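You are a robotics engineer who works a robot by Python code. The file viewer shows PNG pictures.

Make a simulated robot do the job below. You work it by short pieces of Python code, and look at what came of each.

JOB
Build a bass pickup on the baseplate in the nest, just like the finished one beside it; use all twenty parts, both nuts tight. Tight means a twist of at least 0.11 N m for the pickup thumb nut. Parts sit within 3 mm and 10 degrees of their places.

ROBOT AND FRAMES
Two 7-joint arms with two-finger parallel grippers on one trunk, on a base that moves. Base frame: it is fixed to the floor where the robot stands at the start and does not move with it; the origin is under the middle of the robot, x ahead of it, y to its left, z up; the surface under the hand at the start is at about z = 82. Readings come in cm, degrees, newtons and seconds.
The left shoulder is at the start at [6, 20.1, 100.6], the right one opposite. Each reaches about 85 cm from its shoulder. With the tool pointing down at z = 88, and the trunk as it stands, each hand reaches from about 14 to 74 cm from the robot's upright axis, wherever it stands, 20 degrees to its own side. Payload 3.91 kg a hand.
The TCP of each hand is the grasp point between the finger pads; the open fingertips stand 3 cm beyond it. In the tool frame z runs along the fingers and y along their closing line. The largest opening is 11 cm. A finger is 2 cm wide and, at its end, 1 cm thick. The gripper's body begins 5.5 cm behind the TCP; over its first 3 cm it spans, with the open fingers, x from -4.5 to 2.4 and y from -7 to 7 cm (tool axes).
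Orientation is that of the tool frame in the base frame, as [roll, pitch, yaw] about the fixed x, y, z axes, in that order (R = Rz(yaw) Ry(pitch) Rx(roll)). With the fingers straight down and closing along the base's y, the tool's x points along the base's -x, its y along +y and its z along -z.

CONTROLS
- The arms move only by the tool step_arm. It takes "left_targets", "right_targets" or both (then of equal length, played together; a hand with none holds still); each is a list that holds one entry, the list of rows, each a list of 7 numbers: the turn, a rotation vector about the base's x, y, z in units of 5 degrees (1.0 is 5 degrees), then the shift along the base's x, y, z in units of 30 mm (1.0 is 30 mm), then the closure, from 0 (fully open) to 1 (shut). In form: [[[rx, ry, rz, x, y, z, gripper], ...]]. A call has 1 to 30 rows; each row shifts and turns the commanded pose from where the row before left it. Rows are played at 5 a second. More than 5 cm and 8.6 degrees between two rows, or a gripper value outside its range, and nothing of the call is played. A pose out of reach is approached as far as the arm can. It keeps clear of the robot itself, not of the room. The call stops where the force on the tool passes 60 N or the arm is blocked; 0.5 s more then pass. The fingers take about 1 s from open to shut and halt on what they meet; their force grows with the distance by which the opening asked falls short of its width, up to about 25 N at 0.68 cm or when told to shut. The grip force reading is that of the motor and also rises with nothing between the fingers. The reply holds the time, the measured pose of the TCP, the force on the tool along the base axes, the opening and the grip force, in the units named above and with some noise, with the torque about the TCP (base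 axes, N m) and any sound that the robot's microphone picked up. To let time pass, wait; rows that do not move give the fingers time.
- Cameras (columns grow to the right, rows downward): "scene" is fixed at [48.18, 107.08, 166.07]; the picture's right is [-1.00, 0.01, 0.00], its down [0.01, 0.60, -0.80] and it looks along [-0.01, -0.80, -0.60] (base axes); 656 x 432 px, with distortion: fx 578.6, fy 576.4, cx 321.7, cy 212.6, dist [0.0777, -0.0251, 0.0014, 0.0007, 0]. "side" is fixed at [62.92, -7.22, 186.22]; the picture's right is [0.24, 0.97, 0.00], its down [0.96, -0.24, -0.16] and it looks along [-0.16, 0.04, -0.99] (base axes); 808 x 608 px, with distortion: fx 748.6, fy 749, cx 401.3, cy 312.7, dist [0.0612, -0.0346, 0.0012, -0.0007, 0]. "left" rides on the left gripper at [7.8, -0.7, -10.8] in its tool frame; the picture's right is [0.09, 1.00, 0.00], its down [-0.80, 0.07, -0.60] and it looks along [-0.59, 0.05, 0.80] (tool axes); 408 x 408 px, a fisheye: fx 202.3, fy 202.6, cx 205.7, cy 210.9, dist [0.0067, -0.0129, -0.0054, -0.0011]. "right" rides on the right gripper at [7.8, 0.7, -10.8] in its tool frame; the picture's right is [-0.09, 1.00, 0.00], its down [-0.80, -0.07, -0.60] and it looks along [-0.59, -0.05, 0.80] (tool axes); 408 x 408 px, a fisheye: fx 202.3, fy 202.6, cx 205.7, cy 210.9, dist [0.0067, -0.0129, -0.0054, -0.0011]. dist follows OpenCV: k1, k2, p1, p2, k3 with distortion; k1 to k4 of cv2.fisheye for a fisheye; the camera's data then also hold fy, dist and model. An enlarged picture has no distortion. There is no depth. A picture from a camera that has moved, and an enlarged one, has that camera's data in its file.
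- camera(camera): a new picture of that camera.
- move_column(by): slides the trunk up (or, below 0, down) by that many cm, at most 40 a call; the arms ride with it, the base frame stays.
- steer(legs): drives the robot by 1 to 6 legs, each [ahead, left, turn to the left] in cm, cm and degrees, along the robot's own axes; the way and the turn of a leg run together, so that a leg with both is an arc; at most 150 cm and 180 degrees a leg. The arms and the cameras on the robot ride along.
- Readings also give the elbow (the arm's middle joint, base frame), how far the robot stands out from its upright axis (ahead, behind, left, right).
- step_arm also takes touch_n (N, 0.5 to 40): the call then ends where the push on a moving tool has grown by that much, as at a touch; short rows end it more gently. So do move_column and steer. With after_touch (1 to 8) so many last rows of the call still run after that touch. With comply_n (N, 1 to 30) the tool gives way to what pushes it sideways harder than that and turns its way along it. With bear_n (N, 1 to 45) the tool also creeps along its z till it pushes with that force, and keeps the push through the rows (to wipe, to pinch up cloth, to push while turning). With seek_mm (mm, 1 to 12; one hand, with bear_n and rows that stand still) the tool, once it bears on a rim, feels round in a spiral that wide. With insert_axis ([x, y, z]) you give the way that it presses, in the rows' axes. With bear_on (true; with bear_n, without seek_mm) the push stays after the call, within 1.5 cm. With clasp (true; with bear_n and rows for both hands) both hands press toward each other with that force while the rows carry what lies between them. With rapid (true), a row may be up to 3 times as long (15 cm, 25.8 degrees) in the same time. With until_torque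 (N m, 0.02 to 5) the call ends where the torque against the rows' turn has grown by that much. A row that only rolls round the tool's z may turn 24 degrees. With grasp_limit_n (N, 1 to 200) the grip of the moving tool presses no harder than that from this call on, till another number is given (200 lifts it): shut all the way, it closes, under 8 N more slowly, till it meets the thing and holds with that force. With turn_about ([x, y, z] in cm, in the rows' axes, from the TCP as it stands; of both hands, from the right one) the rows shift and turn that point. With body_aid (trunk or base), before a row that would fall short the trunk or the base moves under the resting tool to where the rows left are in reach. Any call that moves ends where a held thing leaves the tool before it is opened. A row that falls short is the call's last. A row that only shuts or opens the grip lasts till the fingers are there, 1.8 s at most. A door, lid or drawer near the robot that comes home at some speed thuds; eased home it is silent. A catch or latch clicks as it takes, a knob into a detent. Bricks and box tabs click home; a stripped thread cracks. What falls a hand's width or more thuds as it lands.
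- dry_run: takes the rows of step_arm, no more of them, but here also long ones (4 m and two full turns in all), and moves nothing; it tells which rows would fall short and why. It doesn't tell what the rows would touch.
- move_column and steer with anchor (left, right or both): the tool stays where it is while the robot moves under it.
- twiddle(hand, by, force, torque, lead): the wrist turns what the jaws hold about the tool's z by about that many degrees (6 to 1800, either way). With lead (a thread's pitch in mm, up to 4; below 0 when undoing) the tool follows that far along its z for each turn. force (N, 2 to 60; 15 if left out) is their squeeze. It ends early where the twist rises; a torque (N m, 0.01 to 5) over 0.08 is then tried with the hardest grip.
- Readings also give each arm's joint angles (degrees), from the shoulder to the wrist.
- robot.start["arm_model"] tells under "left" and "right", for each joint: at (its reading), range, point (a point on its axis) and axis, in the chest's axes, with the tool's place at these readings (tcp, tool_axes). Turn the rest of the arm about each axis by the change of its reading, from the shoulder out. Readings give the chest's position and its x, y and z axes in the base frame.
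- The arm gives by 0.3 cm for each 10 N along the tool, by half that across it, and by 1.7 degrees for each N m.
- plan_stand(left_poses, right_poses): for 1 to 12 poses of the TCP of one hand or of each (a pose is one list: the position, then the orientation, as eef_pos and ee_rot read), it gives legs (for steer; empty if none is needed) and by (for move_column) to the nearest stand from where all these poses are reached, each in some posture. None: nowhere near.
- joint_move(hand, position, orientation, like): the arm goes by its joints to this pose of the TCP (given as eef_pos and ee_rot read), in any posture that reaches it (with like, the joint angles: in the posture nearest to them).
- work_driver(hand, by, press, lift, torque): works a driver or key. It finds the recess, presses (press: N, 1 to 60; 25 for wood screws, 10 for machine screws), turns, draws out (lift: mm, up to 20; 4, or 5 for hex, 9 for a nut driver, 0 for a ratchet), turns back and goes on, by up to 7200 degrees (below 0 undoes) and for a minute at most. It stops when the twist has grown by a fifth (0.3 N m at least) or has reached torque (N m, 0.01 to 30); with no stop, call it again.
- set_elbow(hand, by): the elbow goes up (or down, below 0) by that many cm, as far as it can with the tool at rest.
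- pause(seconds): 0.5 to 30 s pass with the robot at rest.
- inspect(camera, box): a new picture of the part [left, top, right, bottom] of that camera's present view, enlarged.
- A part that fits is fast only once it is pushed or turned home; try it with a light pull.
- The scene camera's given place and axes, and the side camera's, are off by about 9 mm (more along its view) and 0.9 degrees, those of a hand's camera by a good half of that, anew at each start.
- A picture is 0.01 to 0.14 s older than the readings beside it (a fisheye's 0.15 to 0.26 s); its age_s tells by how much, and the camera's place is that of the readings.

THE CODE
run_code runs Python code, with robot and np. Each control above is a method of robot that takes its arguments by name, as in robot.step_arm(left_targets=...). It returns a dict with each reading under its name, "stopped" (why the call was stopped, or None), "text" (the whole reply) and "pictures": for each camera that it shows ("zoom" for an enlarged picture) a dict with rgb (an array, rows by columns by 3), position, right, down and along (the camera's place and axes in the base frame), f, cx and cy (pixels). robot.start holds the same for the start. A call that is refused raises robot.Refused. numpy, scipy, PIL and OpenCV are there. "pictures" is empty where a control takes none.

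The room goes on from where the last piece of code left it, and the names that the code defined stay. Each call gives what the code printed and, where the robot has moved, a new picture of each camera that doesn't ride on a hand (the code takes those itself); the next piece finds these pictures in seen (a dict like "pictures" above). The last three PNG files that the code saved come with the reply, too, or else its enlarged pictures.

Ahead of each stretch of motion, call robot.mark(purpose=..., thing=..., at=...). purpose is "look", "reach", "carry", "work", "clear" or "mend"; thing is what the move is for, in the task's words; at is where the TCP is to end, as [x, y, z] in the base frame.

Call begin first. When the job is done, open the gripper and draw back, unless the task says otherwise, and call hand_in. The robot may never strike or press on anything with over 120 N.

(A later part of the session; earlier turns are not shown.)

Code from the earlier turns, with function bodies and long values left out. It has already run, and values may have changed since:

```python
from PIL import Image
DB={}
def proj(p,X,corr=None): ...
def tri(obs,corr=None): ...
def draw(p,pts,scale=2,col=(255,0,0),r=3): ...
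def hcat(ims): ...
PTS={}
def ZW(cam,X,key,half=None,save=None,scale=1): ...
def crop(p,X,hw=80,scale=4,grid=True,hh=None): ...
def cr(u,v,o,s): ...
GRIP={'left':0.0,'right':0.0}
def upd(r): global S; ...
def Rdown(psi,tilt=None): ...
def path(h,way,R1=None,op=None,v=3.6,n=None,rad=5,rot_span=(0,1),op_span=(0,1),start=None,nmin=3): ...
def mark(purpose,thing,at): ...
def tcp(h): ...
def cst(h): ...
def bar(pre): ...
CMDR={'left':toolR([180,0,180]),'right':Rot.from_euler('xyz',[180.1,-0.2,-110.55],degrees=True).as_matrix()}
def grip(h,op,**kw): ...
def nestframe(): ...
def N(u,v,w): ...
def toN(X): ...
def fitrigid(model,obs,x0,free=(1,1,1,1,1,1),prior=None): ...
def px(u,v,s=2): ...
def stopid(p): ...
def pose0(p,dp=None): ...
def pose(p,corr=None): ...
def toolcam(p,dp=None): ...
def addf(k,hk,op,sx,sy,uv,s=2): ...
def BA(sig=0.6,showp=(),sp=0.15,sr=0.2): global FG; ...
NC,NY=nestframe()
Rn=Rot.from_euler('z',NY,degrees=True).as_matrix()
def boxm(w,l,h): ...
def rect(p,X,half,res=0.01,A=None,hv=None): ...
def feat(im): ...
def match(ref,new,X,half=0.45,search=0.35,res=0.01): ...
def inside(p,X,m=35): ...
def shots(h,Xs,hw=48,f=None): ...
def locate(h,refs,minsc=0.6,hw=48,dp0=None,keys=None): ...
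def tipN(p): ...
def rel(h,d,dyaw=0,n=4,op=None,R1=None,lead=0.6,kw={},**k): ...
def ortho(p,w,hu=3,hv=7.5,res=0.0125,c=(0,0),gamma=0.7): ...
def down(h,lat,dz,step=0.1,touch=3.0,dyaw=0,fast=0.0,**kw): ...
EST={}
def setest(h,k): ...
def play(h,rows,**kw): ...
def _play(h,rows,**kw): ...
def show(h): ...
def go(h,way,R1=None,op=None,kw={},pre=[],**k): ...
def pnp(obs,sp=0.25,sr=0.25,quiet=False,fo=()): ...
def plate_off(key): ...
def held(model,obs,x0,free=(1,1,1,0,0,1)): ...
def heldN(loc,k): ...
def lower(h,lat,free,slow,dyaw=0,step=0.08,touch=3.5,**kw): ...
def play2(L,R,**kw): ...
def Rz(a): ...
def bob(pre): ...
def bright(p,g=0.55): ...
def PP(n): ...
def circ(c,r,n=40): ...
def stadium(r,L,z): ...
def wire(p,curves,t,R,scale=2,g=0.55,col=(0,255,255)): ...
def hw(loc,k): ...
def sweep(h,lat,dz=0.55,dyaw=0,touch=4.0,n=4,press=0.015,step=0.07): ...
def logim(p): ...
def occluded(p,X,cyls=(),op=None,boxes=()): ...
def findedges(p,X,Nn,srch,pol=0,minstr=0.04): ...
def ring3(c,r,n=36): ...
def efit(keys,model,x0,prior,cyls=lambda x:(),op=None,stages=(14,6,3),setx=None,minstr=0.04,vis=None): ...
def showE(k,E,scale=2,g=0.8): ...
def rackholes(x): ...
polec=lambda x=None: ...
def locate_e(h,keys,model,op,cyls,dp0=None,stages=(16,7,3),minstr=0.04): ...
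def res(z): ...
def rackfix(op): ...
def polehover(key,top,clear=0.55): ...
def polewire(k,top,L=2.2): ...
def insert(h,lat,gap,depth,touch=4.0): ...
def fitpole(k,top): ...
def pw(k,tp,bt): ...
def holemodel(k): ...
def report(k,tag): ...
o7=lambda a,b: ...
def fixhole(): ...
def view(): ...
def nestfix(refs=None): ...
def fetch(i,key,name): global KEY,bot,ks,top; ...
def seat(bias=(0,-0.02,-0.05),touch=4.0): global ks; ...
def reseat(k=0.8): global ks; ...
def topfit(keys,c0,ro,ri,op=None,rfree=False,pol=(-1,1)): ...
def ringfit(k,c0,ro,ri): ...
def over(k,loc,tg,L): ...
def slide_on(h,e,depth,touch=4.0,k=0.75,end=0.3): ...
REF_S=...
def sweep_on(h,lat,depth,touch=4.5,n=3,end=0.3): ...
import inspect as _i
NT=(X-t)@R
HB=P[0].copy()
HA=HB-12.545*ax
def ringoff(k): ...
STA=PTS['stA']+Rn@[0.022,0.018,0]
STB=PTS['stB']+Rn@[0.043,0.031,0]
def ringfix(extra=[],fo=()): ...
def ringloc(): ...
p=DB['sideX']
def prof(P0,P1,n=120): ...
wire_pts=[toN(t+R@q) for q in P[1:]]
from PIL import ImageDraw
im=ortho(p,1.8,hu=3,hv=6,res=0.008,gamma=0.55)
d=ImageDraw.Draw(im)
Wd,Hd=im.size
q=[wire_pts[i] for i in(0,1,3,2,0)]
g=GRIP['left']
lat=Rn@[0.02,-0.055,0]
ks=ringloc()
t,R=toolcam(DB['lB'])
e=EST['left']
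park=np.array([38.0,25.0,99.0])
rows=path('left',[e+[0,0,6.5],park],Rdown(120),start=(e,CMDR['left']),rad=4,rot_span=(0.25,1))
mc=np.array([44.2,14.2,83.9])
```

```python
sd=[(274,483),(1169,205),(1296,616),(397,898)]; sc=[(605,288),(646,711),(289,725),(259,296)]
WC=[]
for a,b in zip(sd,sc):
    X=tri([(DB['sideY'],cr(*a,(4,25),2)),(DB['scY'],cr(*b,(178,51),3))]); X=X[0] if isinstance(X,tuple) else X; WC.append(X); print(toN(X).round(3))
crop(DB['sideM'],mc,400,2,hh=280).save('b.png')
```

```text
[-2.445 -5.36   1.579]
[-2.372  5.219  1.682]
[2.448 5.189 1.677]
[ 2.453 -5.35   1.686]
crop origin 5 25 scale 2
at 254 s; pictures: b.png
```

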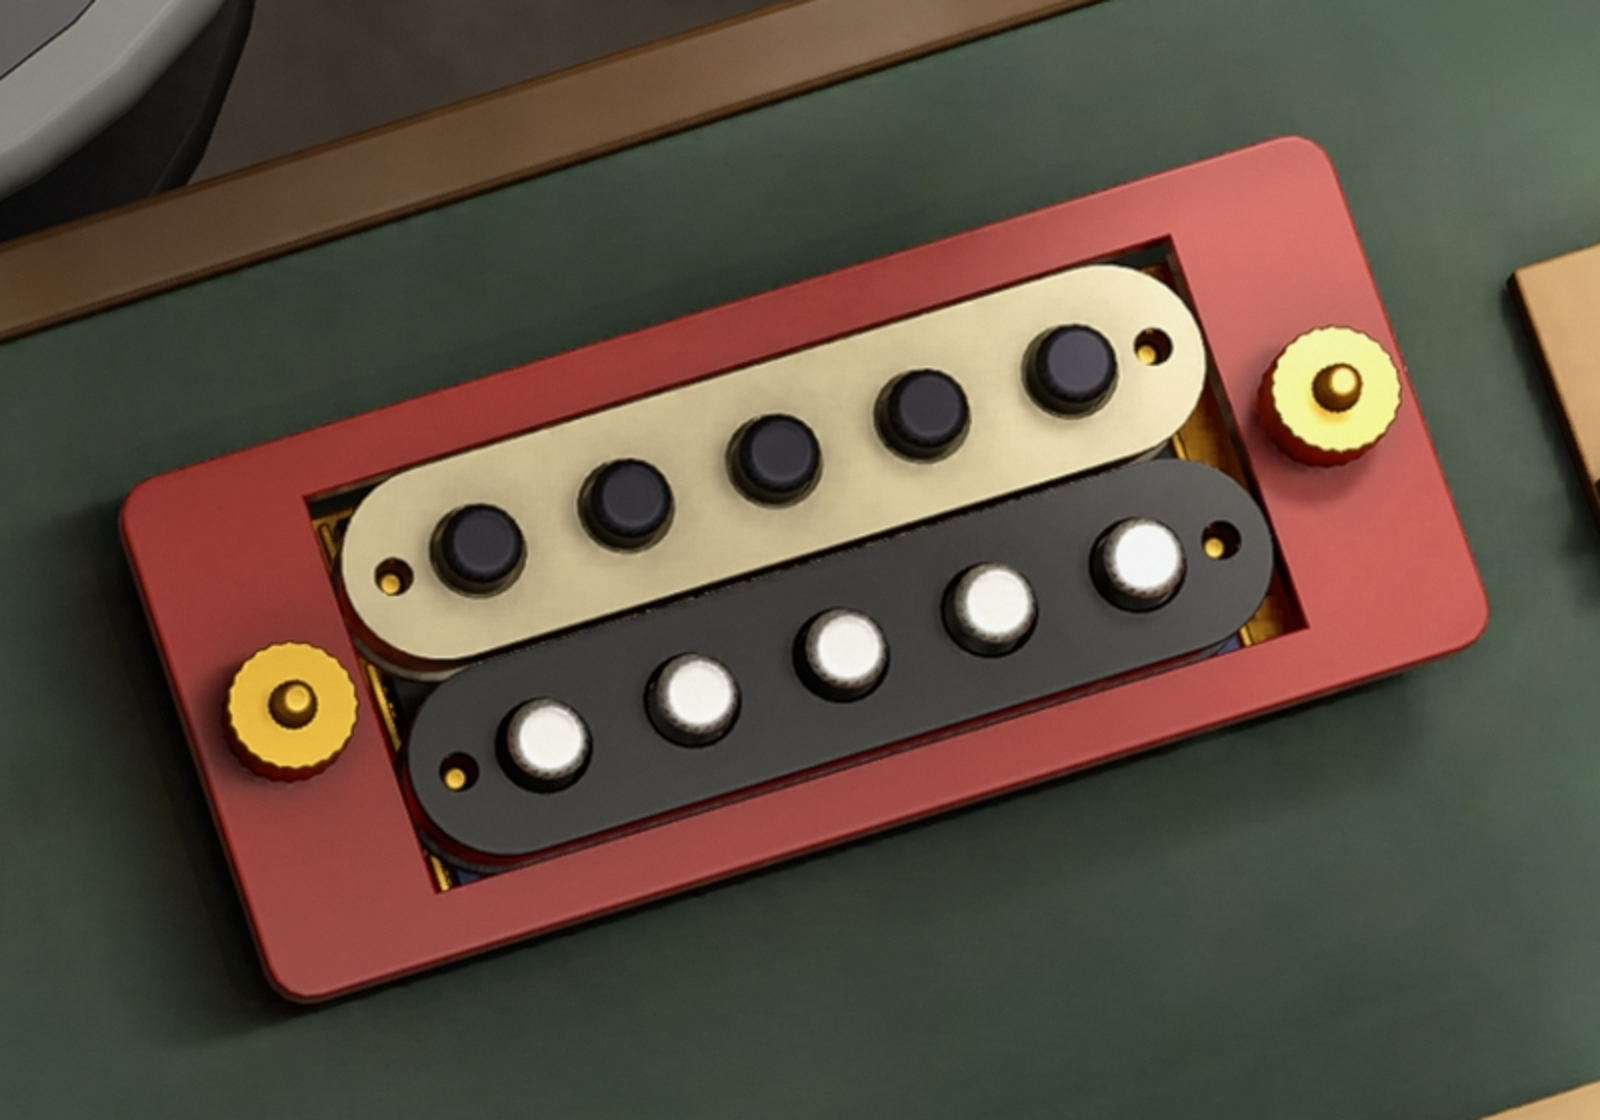

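```python
sd=[(303,496),(1171,233),(1309,628),(436,894)]; sc=[(608,213),(693,795),(272,815),(209,231)]
for a,b in zip(sd,sc):
    X,r_=tri([(DB['sideM'],cr(*a,(5,25),2)),(DB['scM'],cr(*b,(176,46),3))]); print('model ring',toN(X).round(3),r_)
for a,b in zip([(548,737),(698,692),(847,646),(995,601),(1146,555)],[(321,266),(332,360),(343,459),(356,559),(368,661)]):
    X,r_=tri([(DB['sideM'],cr(*a,(5,25),2)),(DB['scM'],cr(*b,(176,46),3))]); print('model pole',toN(X).round(3),r_)
for a,b in zip([(505,742),(659,694),(812,648),(966,598),(1119,549)],[(350,320),(356,390),(362,462),(366,533),(372,607)]):
    X,r_=tri([(DB['sideY'],cr(*a,(4,25),2)),(DB['scY'],cr(*b,(178,51),3))]); print('my pole',toN(X).round(3),r_)
for a,b in zip([(293,702),(1336,388)],[(401,113),(492,813)]):
    X,r_=tri([(DB['sideM'],cr(*a,(5,25),2)),(DB['scM'],cr(*b,(176,46),3))]); print('model nut top',toN(X).round(3),r_)
ZW('scene',N(0,6.3,1.0),'scB'); ZW('scene',mc+[-0.3,6.3,0],'scMB')
g_=lambda im: Image.fromarray(np.clip(255*(np.array(im)/255.)**0.6,0,255).astype(np.uint8))
hcat([g_(crop(DB['scB'],N(0,6.3,1.2),100,4,hh=70)),g_(crop(DB['scMB'],N(-5.5,32.8,0.1),120,4,hh=70))]).save('a.png')
ZW('right',N(0,-6.28,0.8),'rA'); g_(draw(DB['rA'],[],scale=2)).save('b.png')
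```

```text
model ring [-8.065 21.305  0.559] [0.005, 0.005]
model ring [-7.943 31.859  0.626] [0.026, 0.026]
model ring [-3.087 31.805  0.601] [0.005, 0.005]
model ring [-3.173 21.263  0.547] [0.008, 0.008]
model pole [-4.402 22.936  1.303] [0.009, 0.009]
model pole [-4.378 24.727  1.335] [0.004, 0.004]
model pole [-4.364 26.522  1.328] [0.012, 0.012]
model pole [-4.356 28.303  1.326] [0.005, 0.005]
model pole [-4.336 30.115  1.359] [0.004, 0.004]
my pole [ 1.217 -3.65   2.323] [0.008, 0.008]
my pole [ 1.217 -1.857  2.33 ] [0.0, 0.0]
my pole [ 1.225 -0.08   2.316] [0.016, 0.016]
my pole [1.231 1.727 2.366] [0.001, 0.001]
my pole [1.226 3.52  2.38 ] [0.0, 0.0]
model nut top [-5.625 20.274  1.457] [0.026, 0.026]
model nut top [-5.511 32.828  1.408] [0.01, 0.01]
crop origin 227 143 scale 4
crop origin 207 154 scale 4
at 254 s; pictures: a.png, b.png
```

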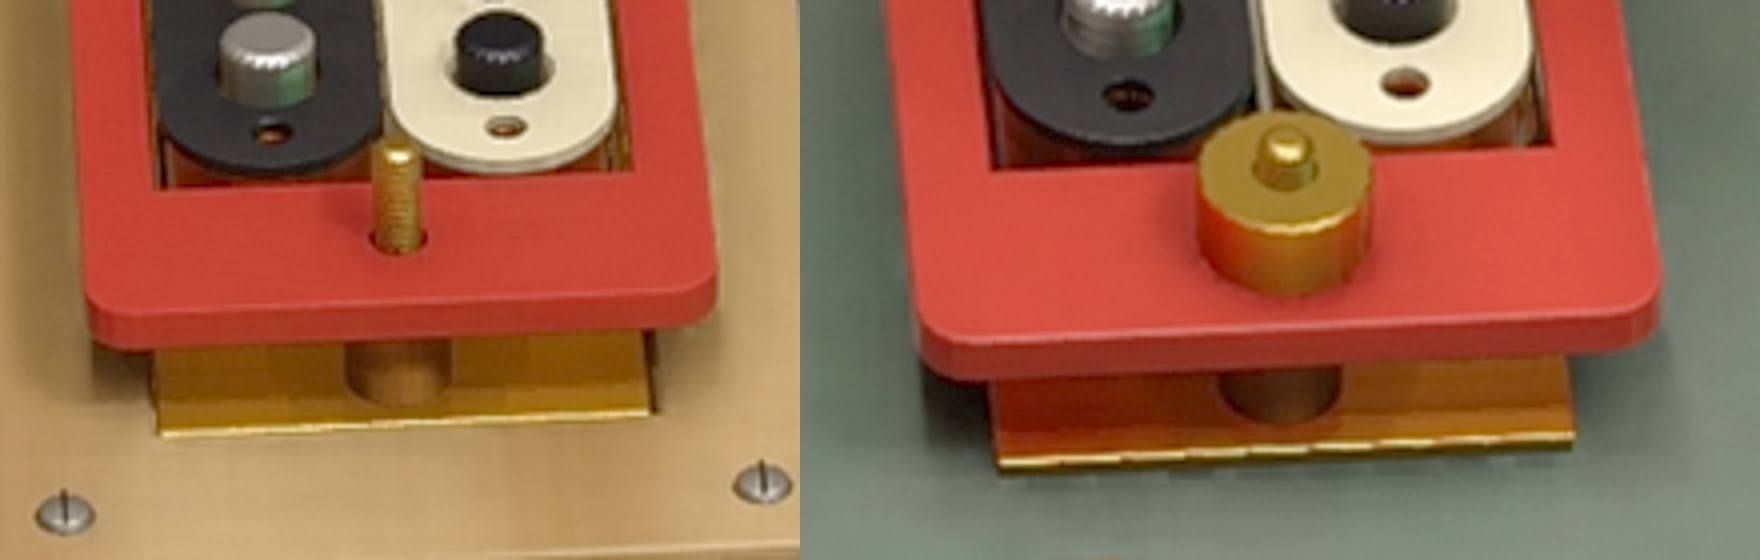

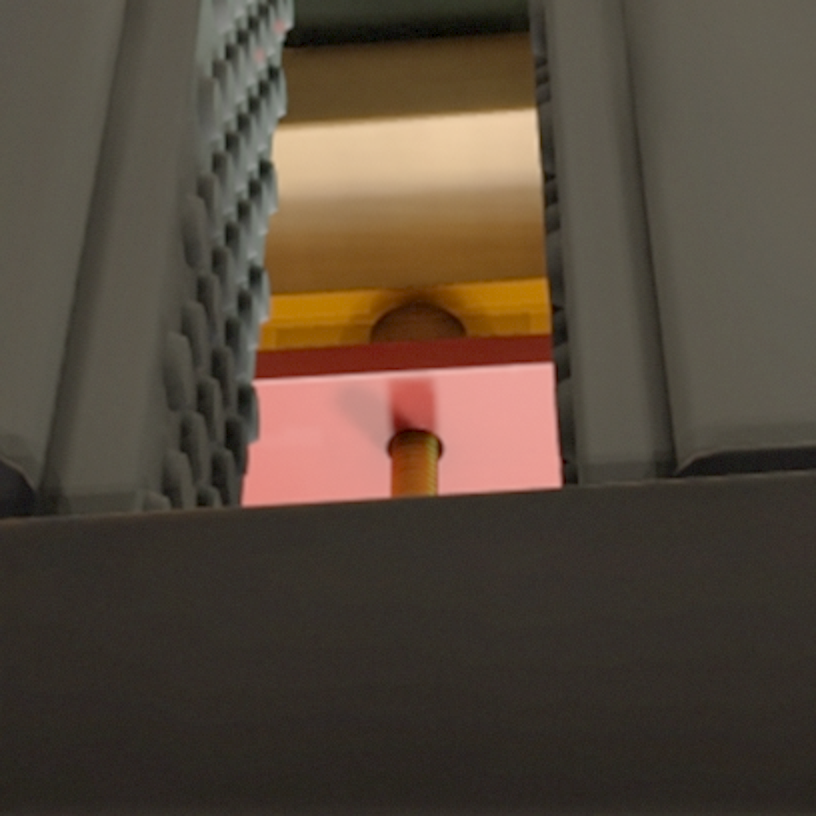

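```python
STA=PTS['stA']+Rn@[-0.001,-0.031,0]; STB=PTS['stB']+Rn@[0.026,-0.019,0]; STA[2]=STB[2]=N(0,0,2.8)[2]
Rt=CMDR['right']
tg=STA+[0,0,0.55]-Rt@(NT+[0,0,0.72]); e=EST['right']; print(toN(e),toN(tg))
mark('carry','thumb nut',tg)
r=go('right',[tg+[0,0,1.6],tg],rad=1.5,v=3.0)
ks=locate('right',REF_S)
print(over(ks[0],NT,STA,0.72),tipN(DB[ks[0]]))
ZW('right',STA,'r1'); ZW('scene',STA,'sc1'); t,R=toolcam(DB['r1'])
cv=[circ(NT,0.28),circ(NT,0.75),circ(NT+[0,0,0.72],0.75)] if False else None
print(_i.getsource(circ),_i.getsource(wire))
hcat([draw(DB['r1'],[t+R@NT,STA],scale=2),crop(DB['sc1'],STA+[0,0,0.5],68,6)]).save('a.png'); print(proj(DB['sc1'],t+R@NT))
```

```text
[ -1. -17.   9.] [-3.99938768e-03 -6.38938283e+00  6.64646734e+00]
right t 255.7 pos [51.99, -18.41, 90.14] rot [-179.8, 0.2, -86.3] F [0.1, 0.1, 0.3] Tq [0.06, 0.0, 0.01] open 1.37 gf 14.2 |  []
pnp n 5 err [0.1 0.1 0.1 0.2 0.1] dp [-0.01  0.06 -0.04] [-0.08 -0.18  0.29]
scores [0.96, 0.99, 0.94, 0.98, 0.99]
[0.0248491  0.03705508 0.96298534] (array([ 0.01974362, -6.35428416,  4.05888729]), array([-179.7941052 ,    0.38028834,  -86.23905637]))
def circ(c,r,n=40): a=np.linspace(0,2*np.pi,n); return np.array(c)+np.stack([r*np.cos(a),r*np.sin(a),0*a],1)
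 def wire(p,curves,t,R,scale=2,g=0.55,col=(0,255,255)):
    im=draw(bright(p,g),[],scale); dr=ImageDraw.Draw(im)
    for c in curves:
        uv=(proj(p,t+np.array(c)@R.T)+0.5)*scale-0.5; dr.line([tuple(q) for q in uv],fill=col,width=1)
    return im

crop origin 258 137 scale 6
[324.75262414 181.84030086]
at 256 s; pictures: scene, side, a.png
```

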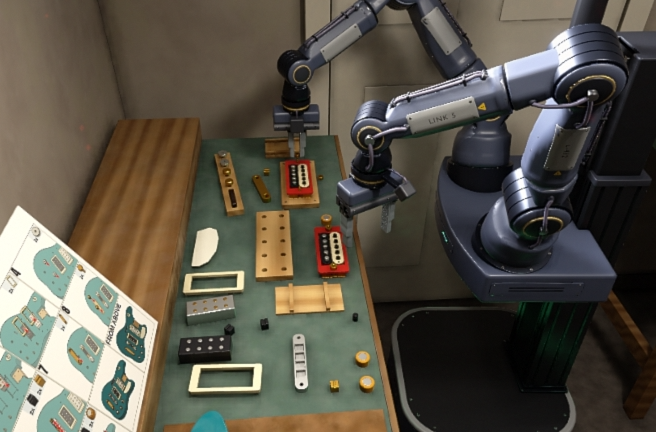

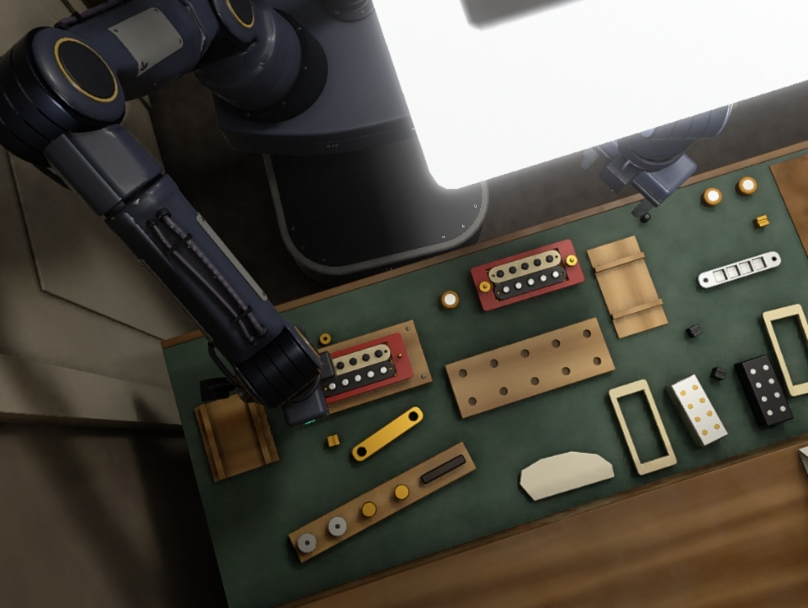

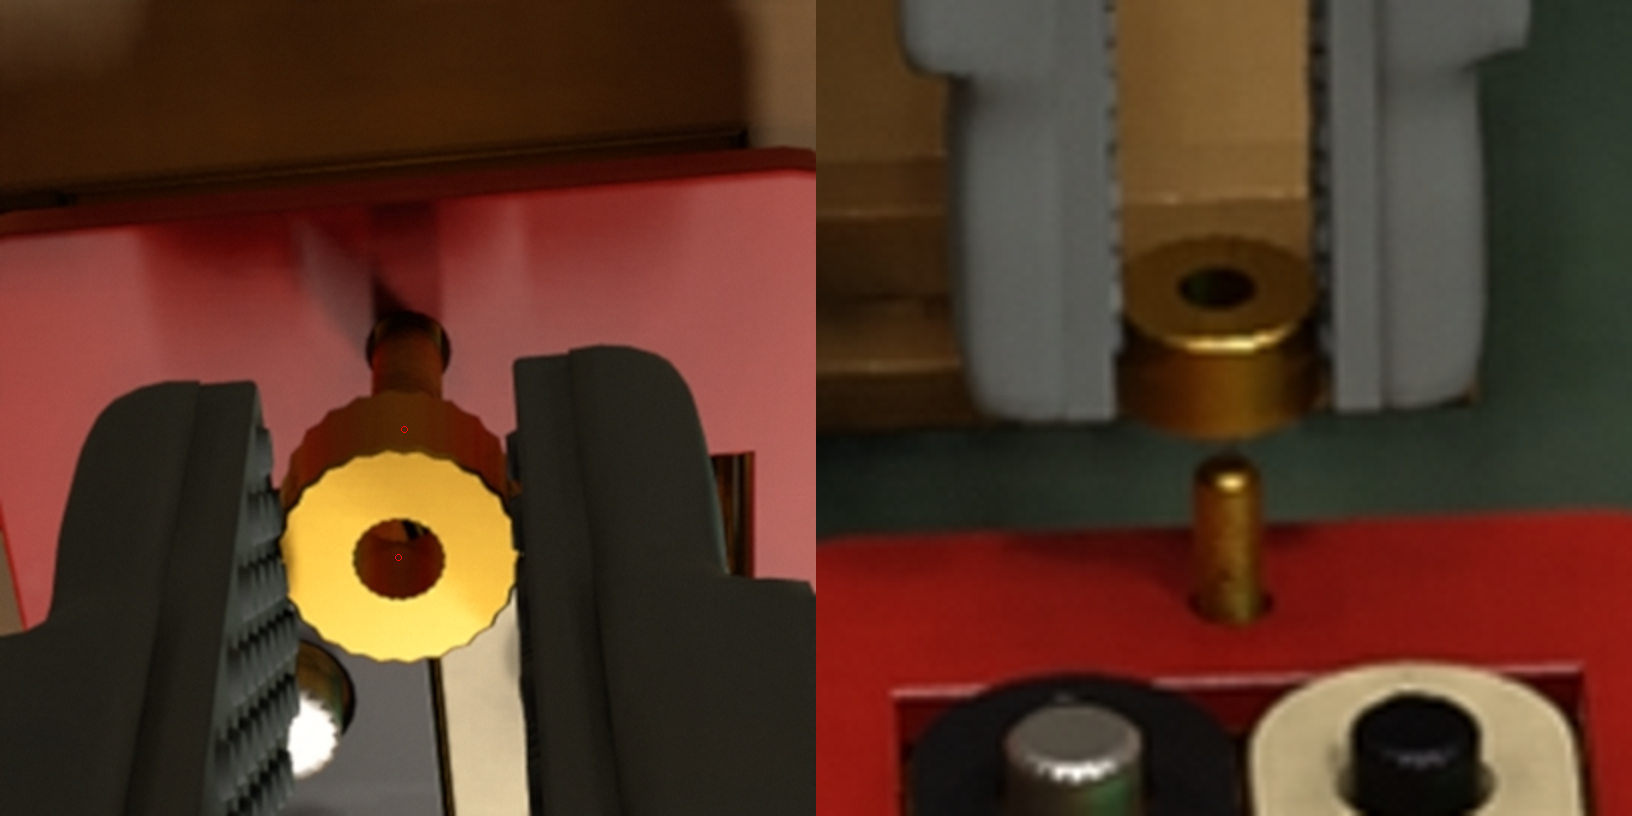

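```python
X,r_=tri([(DB['r1'],px(399,559)),(DB['sc1'],cr(401,287,(258,137),6))]); print('nut top',toN(X),r_,(X-t)@R, toN(t+R@NT))
X2,r_=tri([(DB['r1'],px(408,350)),(DB['sc1'],cr(415,603,(258,137),6))]); print('ring hole',toN(X2),r_, toN(STA))
print(proj(DB['sc1'],STA), cr(411,466,(258,137),6))
print(FG)
wire(DB['sc1'],[circ(NT,0.28),circ(NT,0.75),circ(NT+[0,0,0.72],0.75)]+[[[a,b*0.76,3],[a,b*0.76,1]] for a in(-1,1) for b in(-1,1)],t,R,scale=6,g=0.8).crop((258*6,137*6,394*6,273*6)).save('a.png')
wire(DB['r1'],[circ(NT,0.28),circ(NT,0.75),circ(NT+[0,0,0.72],0.75)],t,R,scale=3,g=0.8).save('b.png')
```

```text
nut top [ 0.04631637 -6.22167175  4.39373395] [0.007, 0.007] [-0.13484601 -0.02770235  2.66613838] [ 0.03463327 -6.28205626  4.48296483]
ring hole [-2.75459636e-03 -6.37883240e+00  1.67062170e+00] [0.01, 0.01] [ 0.01237404 -6.31433394  2.8       ]
[326.12149797 215.38380263] [326.08333333 214.25      ]
[0.97772309 2.9989577  0.08517352]
at 256 s; pictures: a.png, b.png
```

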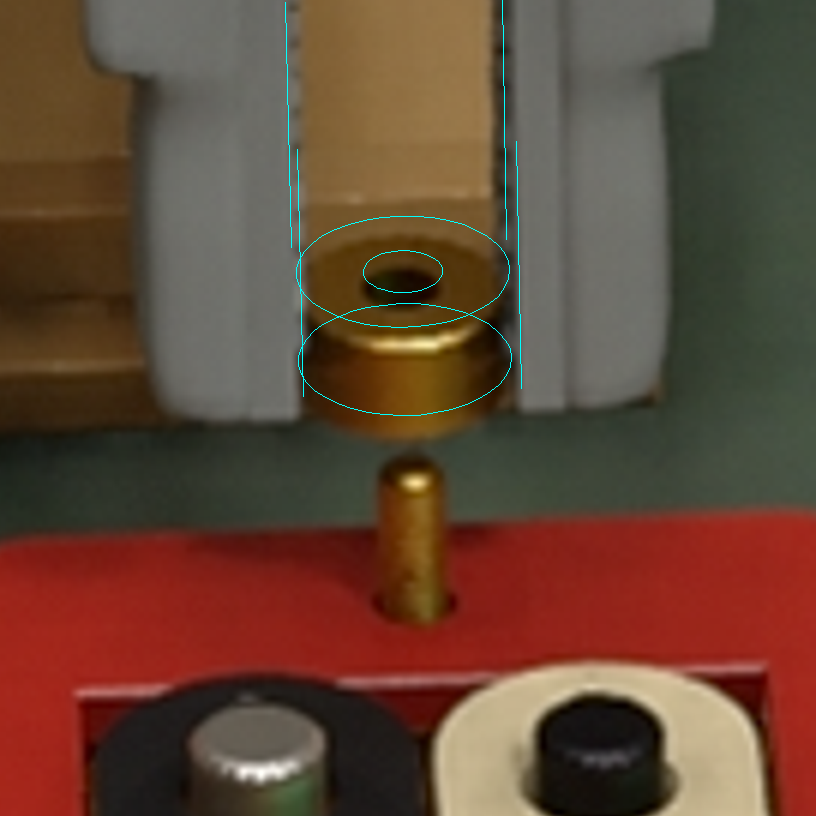

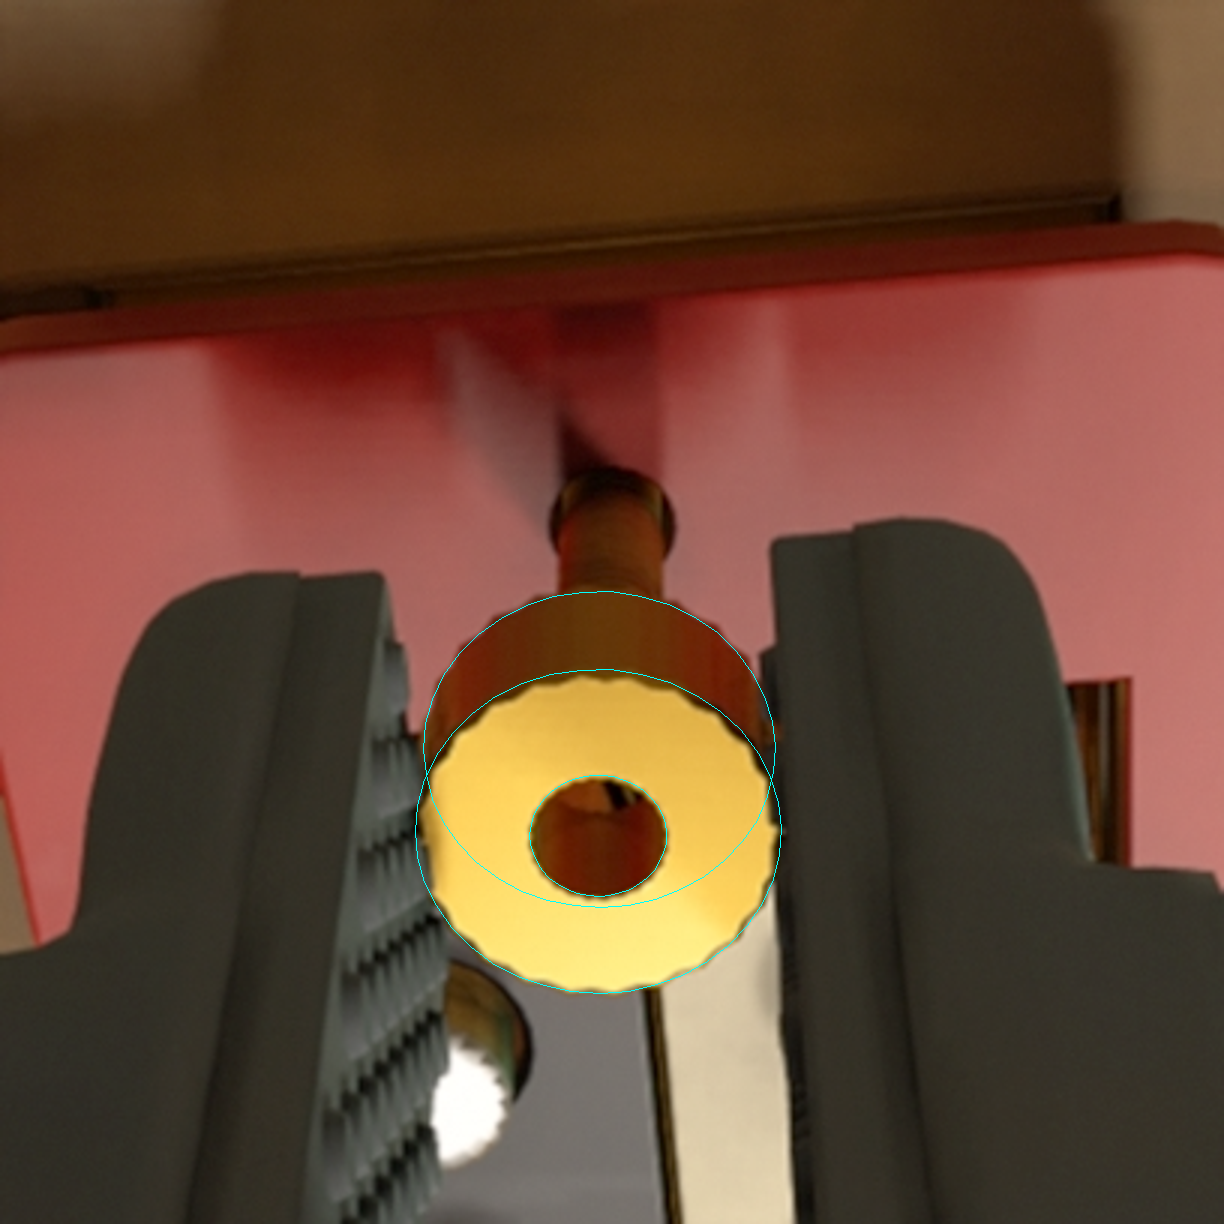

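```python
obs=[]
for X,rk,half in REF_S:
    k=[k for k in ks if inside(DB[k],X)][0]; uv,sc=match(DB[rk],DB[k],X,half,0.12); obs.append((X,k,uv))
fo=[([-FG[0],-0.77,FG[1]],'sc1',cr(300,419,(258,137),6)),([-FG[0],0.77,FG[1]],'sc1',cr(518,410,(258,137),6))]
ZW('right',N(0,-5.3,1.6),'r2',half=50)
pnp(obs,fo=fo*3)
t,R=toolcam(DB['r1']); print(tipN(DB['r1']))
X,r_=tri([(DB['r1'],px(399,559)),(DB['sc1'],cr(401,287,(258,137),6))]); print('nut top',toN(X),r_,(X-t)@R)
X2,r_=tri([(DB['r1'],px(408,350)),(DB['sc1'],cr(415,603,(258,137),6))]); print('ring hole',toN(X2),r_, toN(STA))
hcat([draw(DB[k],[o[0] for o in obs]+[PTS['S2'],PTS['S4']],scale=2) for k in ks[:2]]).save('a.png')
wire(DB['r2'],[[WC[0],WC[1],WC[2],WC[3],WC[0]],circ(STA-[0,0,1.18],0.27),circ(STA-[0,0,0.5],0.235),circ(STA-[0,0,1.18],0.235)],np.zeros(3),np.eye(3),scale=3,g=0.7).save('b.png')
```

```text
pnp n 5 err [1.4 0.8 1.5 2.  1.  0.3 0.4 0.3 0.4 0.3 0.4] dp [-0.36  0.48  0.03] [ 0.06 -0.03  0.2 ]
(array([ 0.04868976, -6.29590609,  3.92040824]), array([ 1.79764649e+02,  4.96253088e-02, -8.61685004e+01]))
nut top [ 0.05824228 -6.23376642  4.38702785] [0.005, 0.005] [-0.06253708 -0.00767953  2.5333989 ]
ring hole [-2.20747261e-04 -6.39143989e+00  1.66280555e+00] [0.007, 0.007] [ 0.01237404 -6.31433394  2.8       ]
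at 256 s; pictures: a.png, b.png
```

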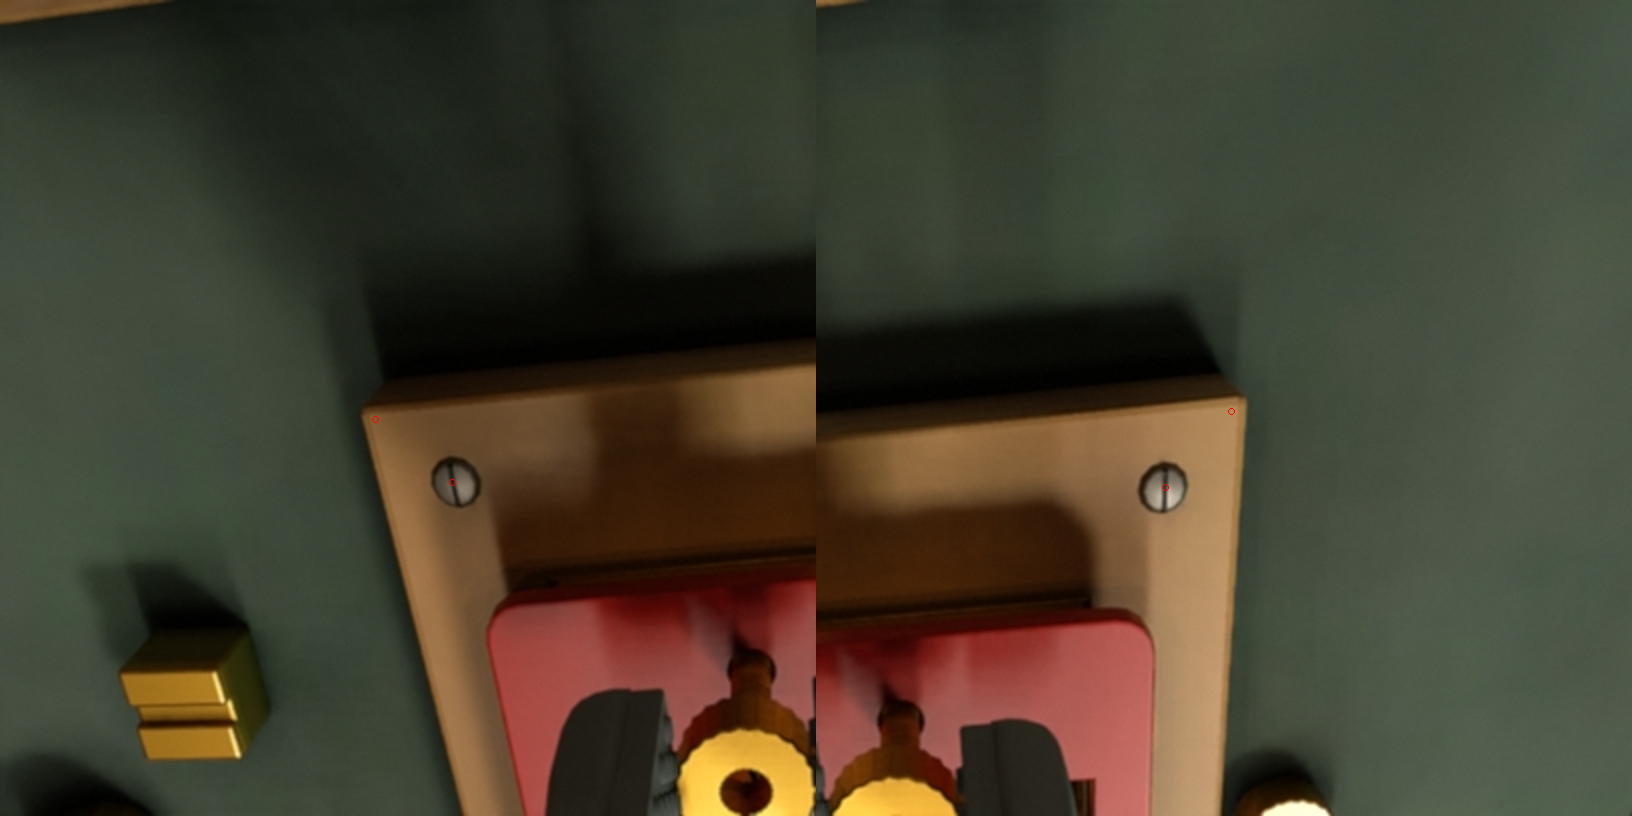

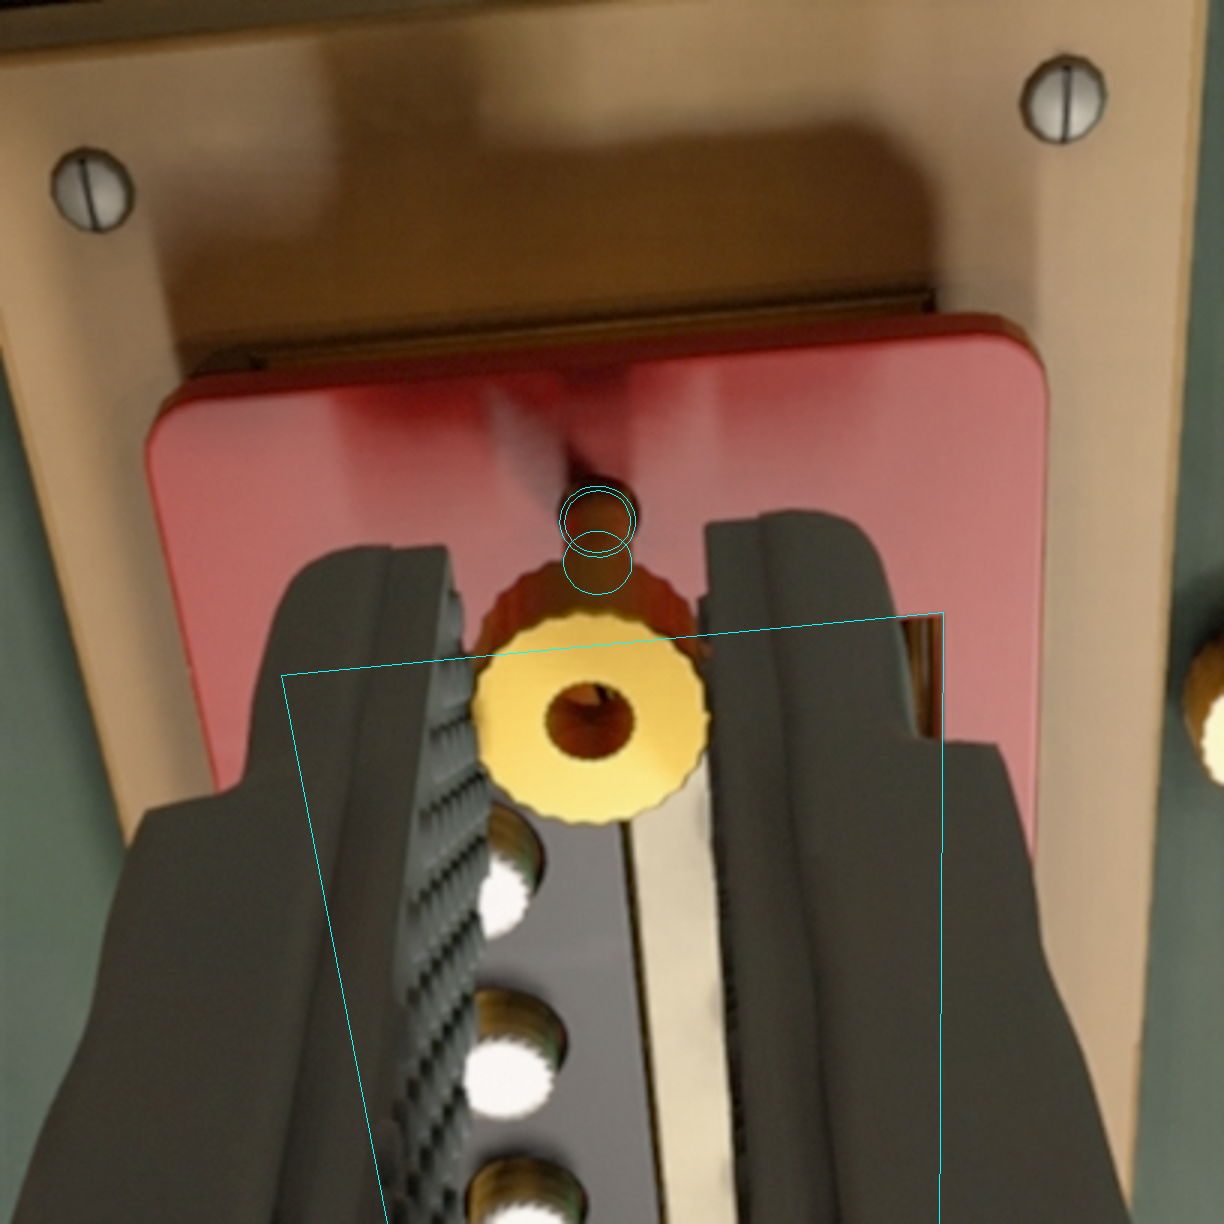

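```python
NT=(X-t)@R; NH=0.78
STA=N(0.008,-6.33,2.8)
REF_A=[(X_,k,h) for (X_,k,uv),(_,_,h) in zip(obs,REF_S)]
e=over('r1',NT,STA,NH); print(e)
setest('right','r1')
def nutlook(stud,refs,name='a.png'):
    ks=locate('right',refs)
    e=over(ks[0],NT,stud,NH); print('over',e.round(3),tipN(DB[ks[0]]))
    ZW('right',stud,'r1'); ZW('scene',stud,'sc1'); t,R=toolcam(DB['r1'])
    cv=[circ(NT,0.28),circ(NT+[0,0,NH],0.75)]
    u,v=proj(DB['sc1'],stud+[0,0,0.5]).round().astype(int); print('origin',u-68,v-68)
    hcat([wire(DB['r1'],cv,t,R,scale=2,g=0.8),wire(DB['sc1'],cv,t,R,scale=6,g=0.8).crop(((u-68)*6,(v-68)*6,(u+68)*6,(v+68)*6))]).save(name)
    return e
mark('carry','thumb nut',EST['right']+Rn@(-e)+[0,0,-0.2])
r=rel('right',Rn@[-0.8*e[0],-0.8*e[1],-(e[2]-0.25)],n=3)
e=nutlook(STA,REF_A)
```

```text
[0.04703786 0.0969069  0.80703472]
right t 256.8 pos [52.2, -18.26, 89.7] rot [-179.8, 0.2, -86.3] F [0.7, 0.4, -0.2] Tq [0.02, -0.01, 0.01] open 1.37 gf 14.2 |  []
pnp n 5 err [0.  0.2 0.2 0.  0.2] dp [-0.09 -0.02  0.01] [ 0.   -0.02 -0.17]
scores [0.99, 0.99, 0.99, 0.99, 0.99]
over [0.056 0.068 0.033] (array([ 0.05487394, -6.32623081,  3.14638473]), array([-179.78437693,    0.28132804,  -86.23152228]))
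origin 258 143
at 257 s; pictures: scene, side, a.png
```

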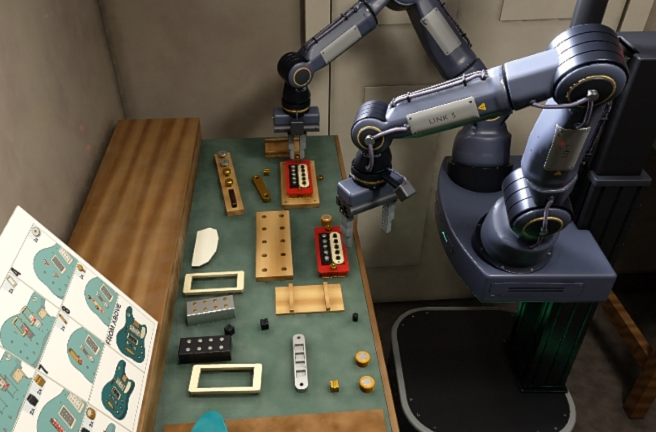

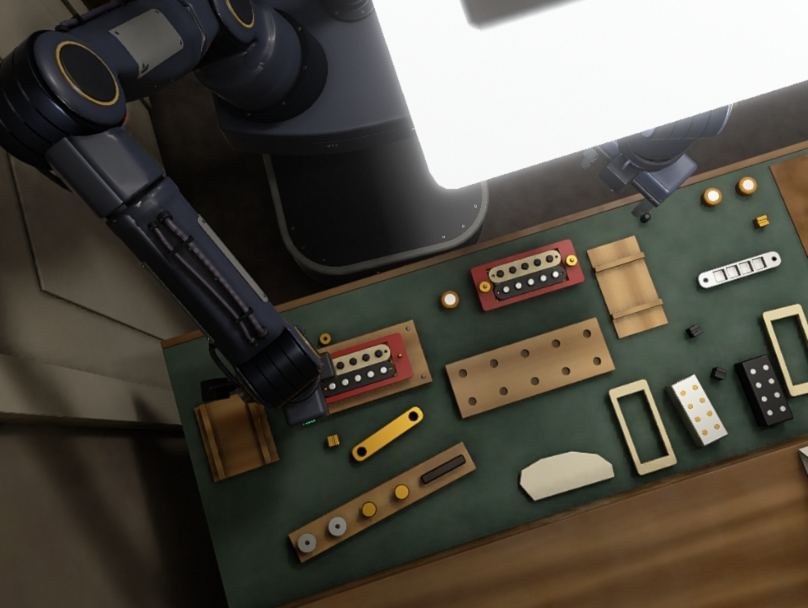

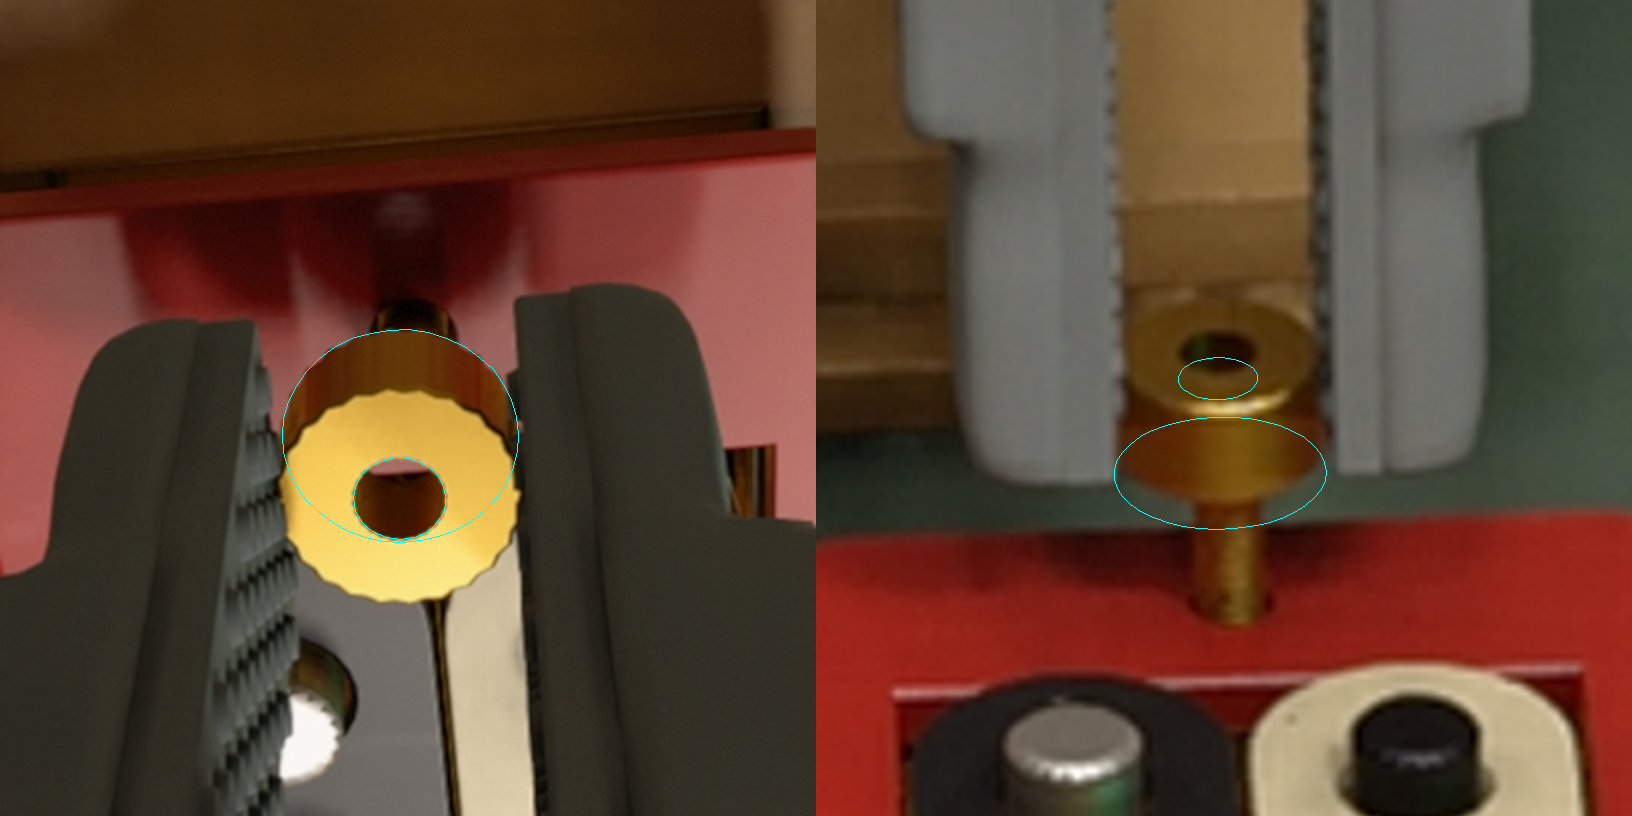

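```python
print([ (k,DB[k].get('age_s')) for k in ('r1','sc1')], list(DB['r1'].keys()))
r=upd(robot.pause(seconds=0.5)); show('right')
e=nutlook(STA,REF_S)
```

```text
[('r1', 0.226), ('sc1', 0.095)] ['position', 'right', 'down', 'along', 'f', 'cx', 'cy', 'age_s', 'rgb', 'cam', 'rd', '_R0', '_sid']
right t 257.3 pos [52.21, -18.26, 89.7] rot [-179.8, 0.2, -86.3] F [0.06, 0.02, -0.09] Tq [0.0, -0.01, -0.02] open 1.37 gf 13.9 |  []
pnp n 5 err [0.3 0.2 0.1 0.2 0.2] dp [-0.07 -0.05 -0.02] [-0.01 -0.06 -0.1 ]
scores [0.97, 0.99, 0.93, 0.98, 0.98]
over [0.062 0.039 0.104] (array([ 0.06057127, -6.35527973,  3.21686468]), array([-179.76347592,    0.30108844,  -86.26214925]))
origin 258 143
at 257 s; pictures: scene, side, a.png
```

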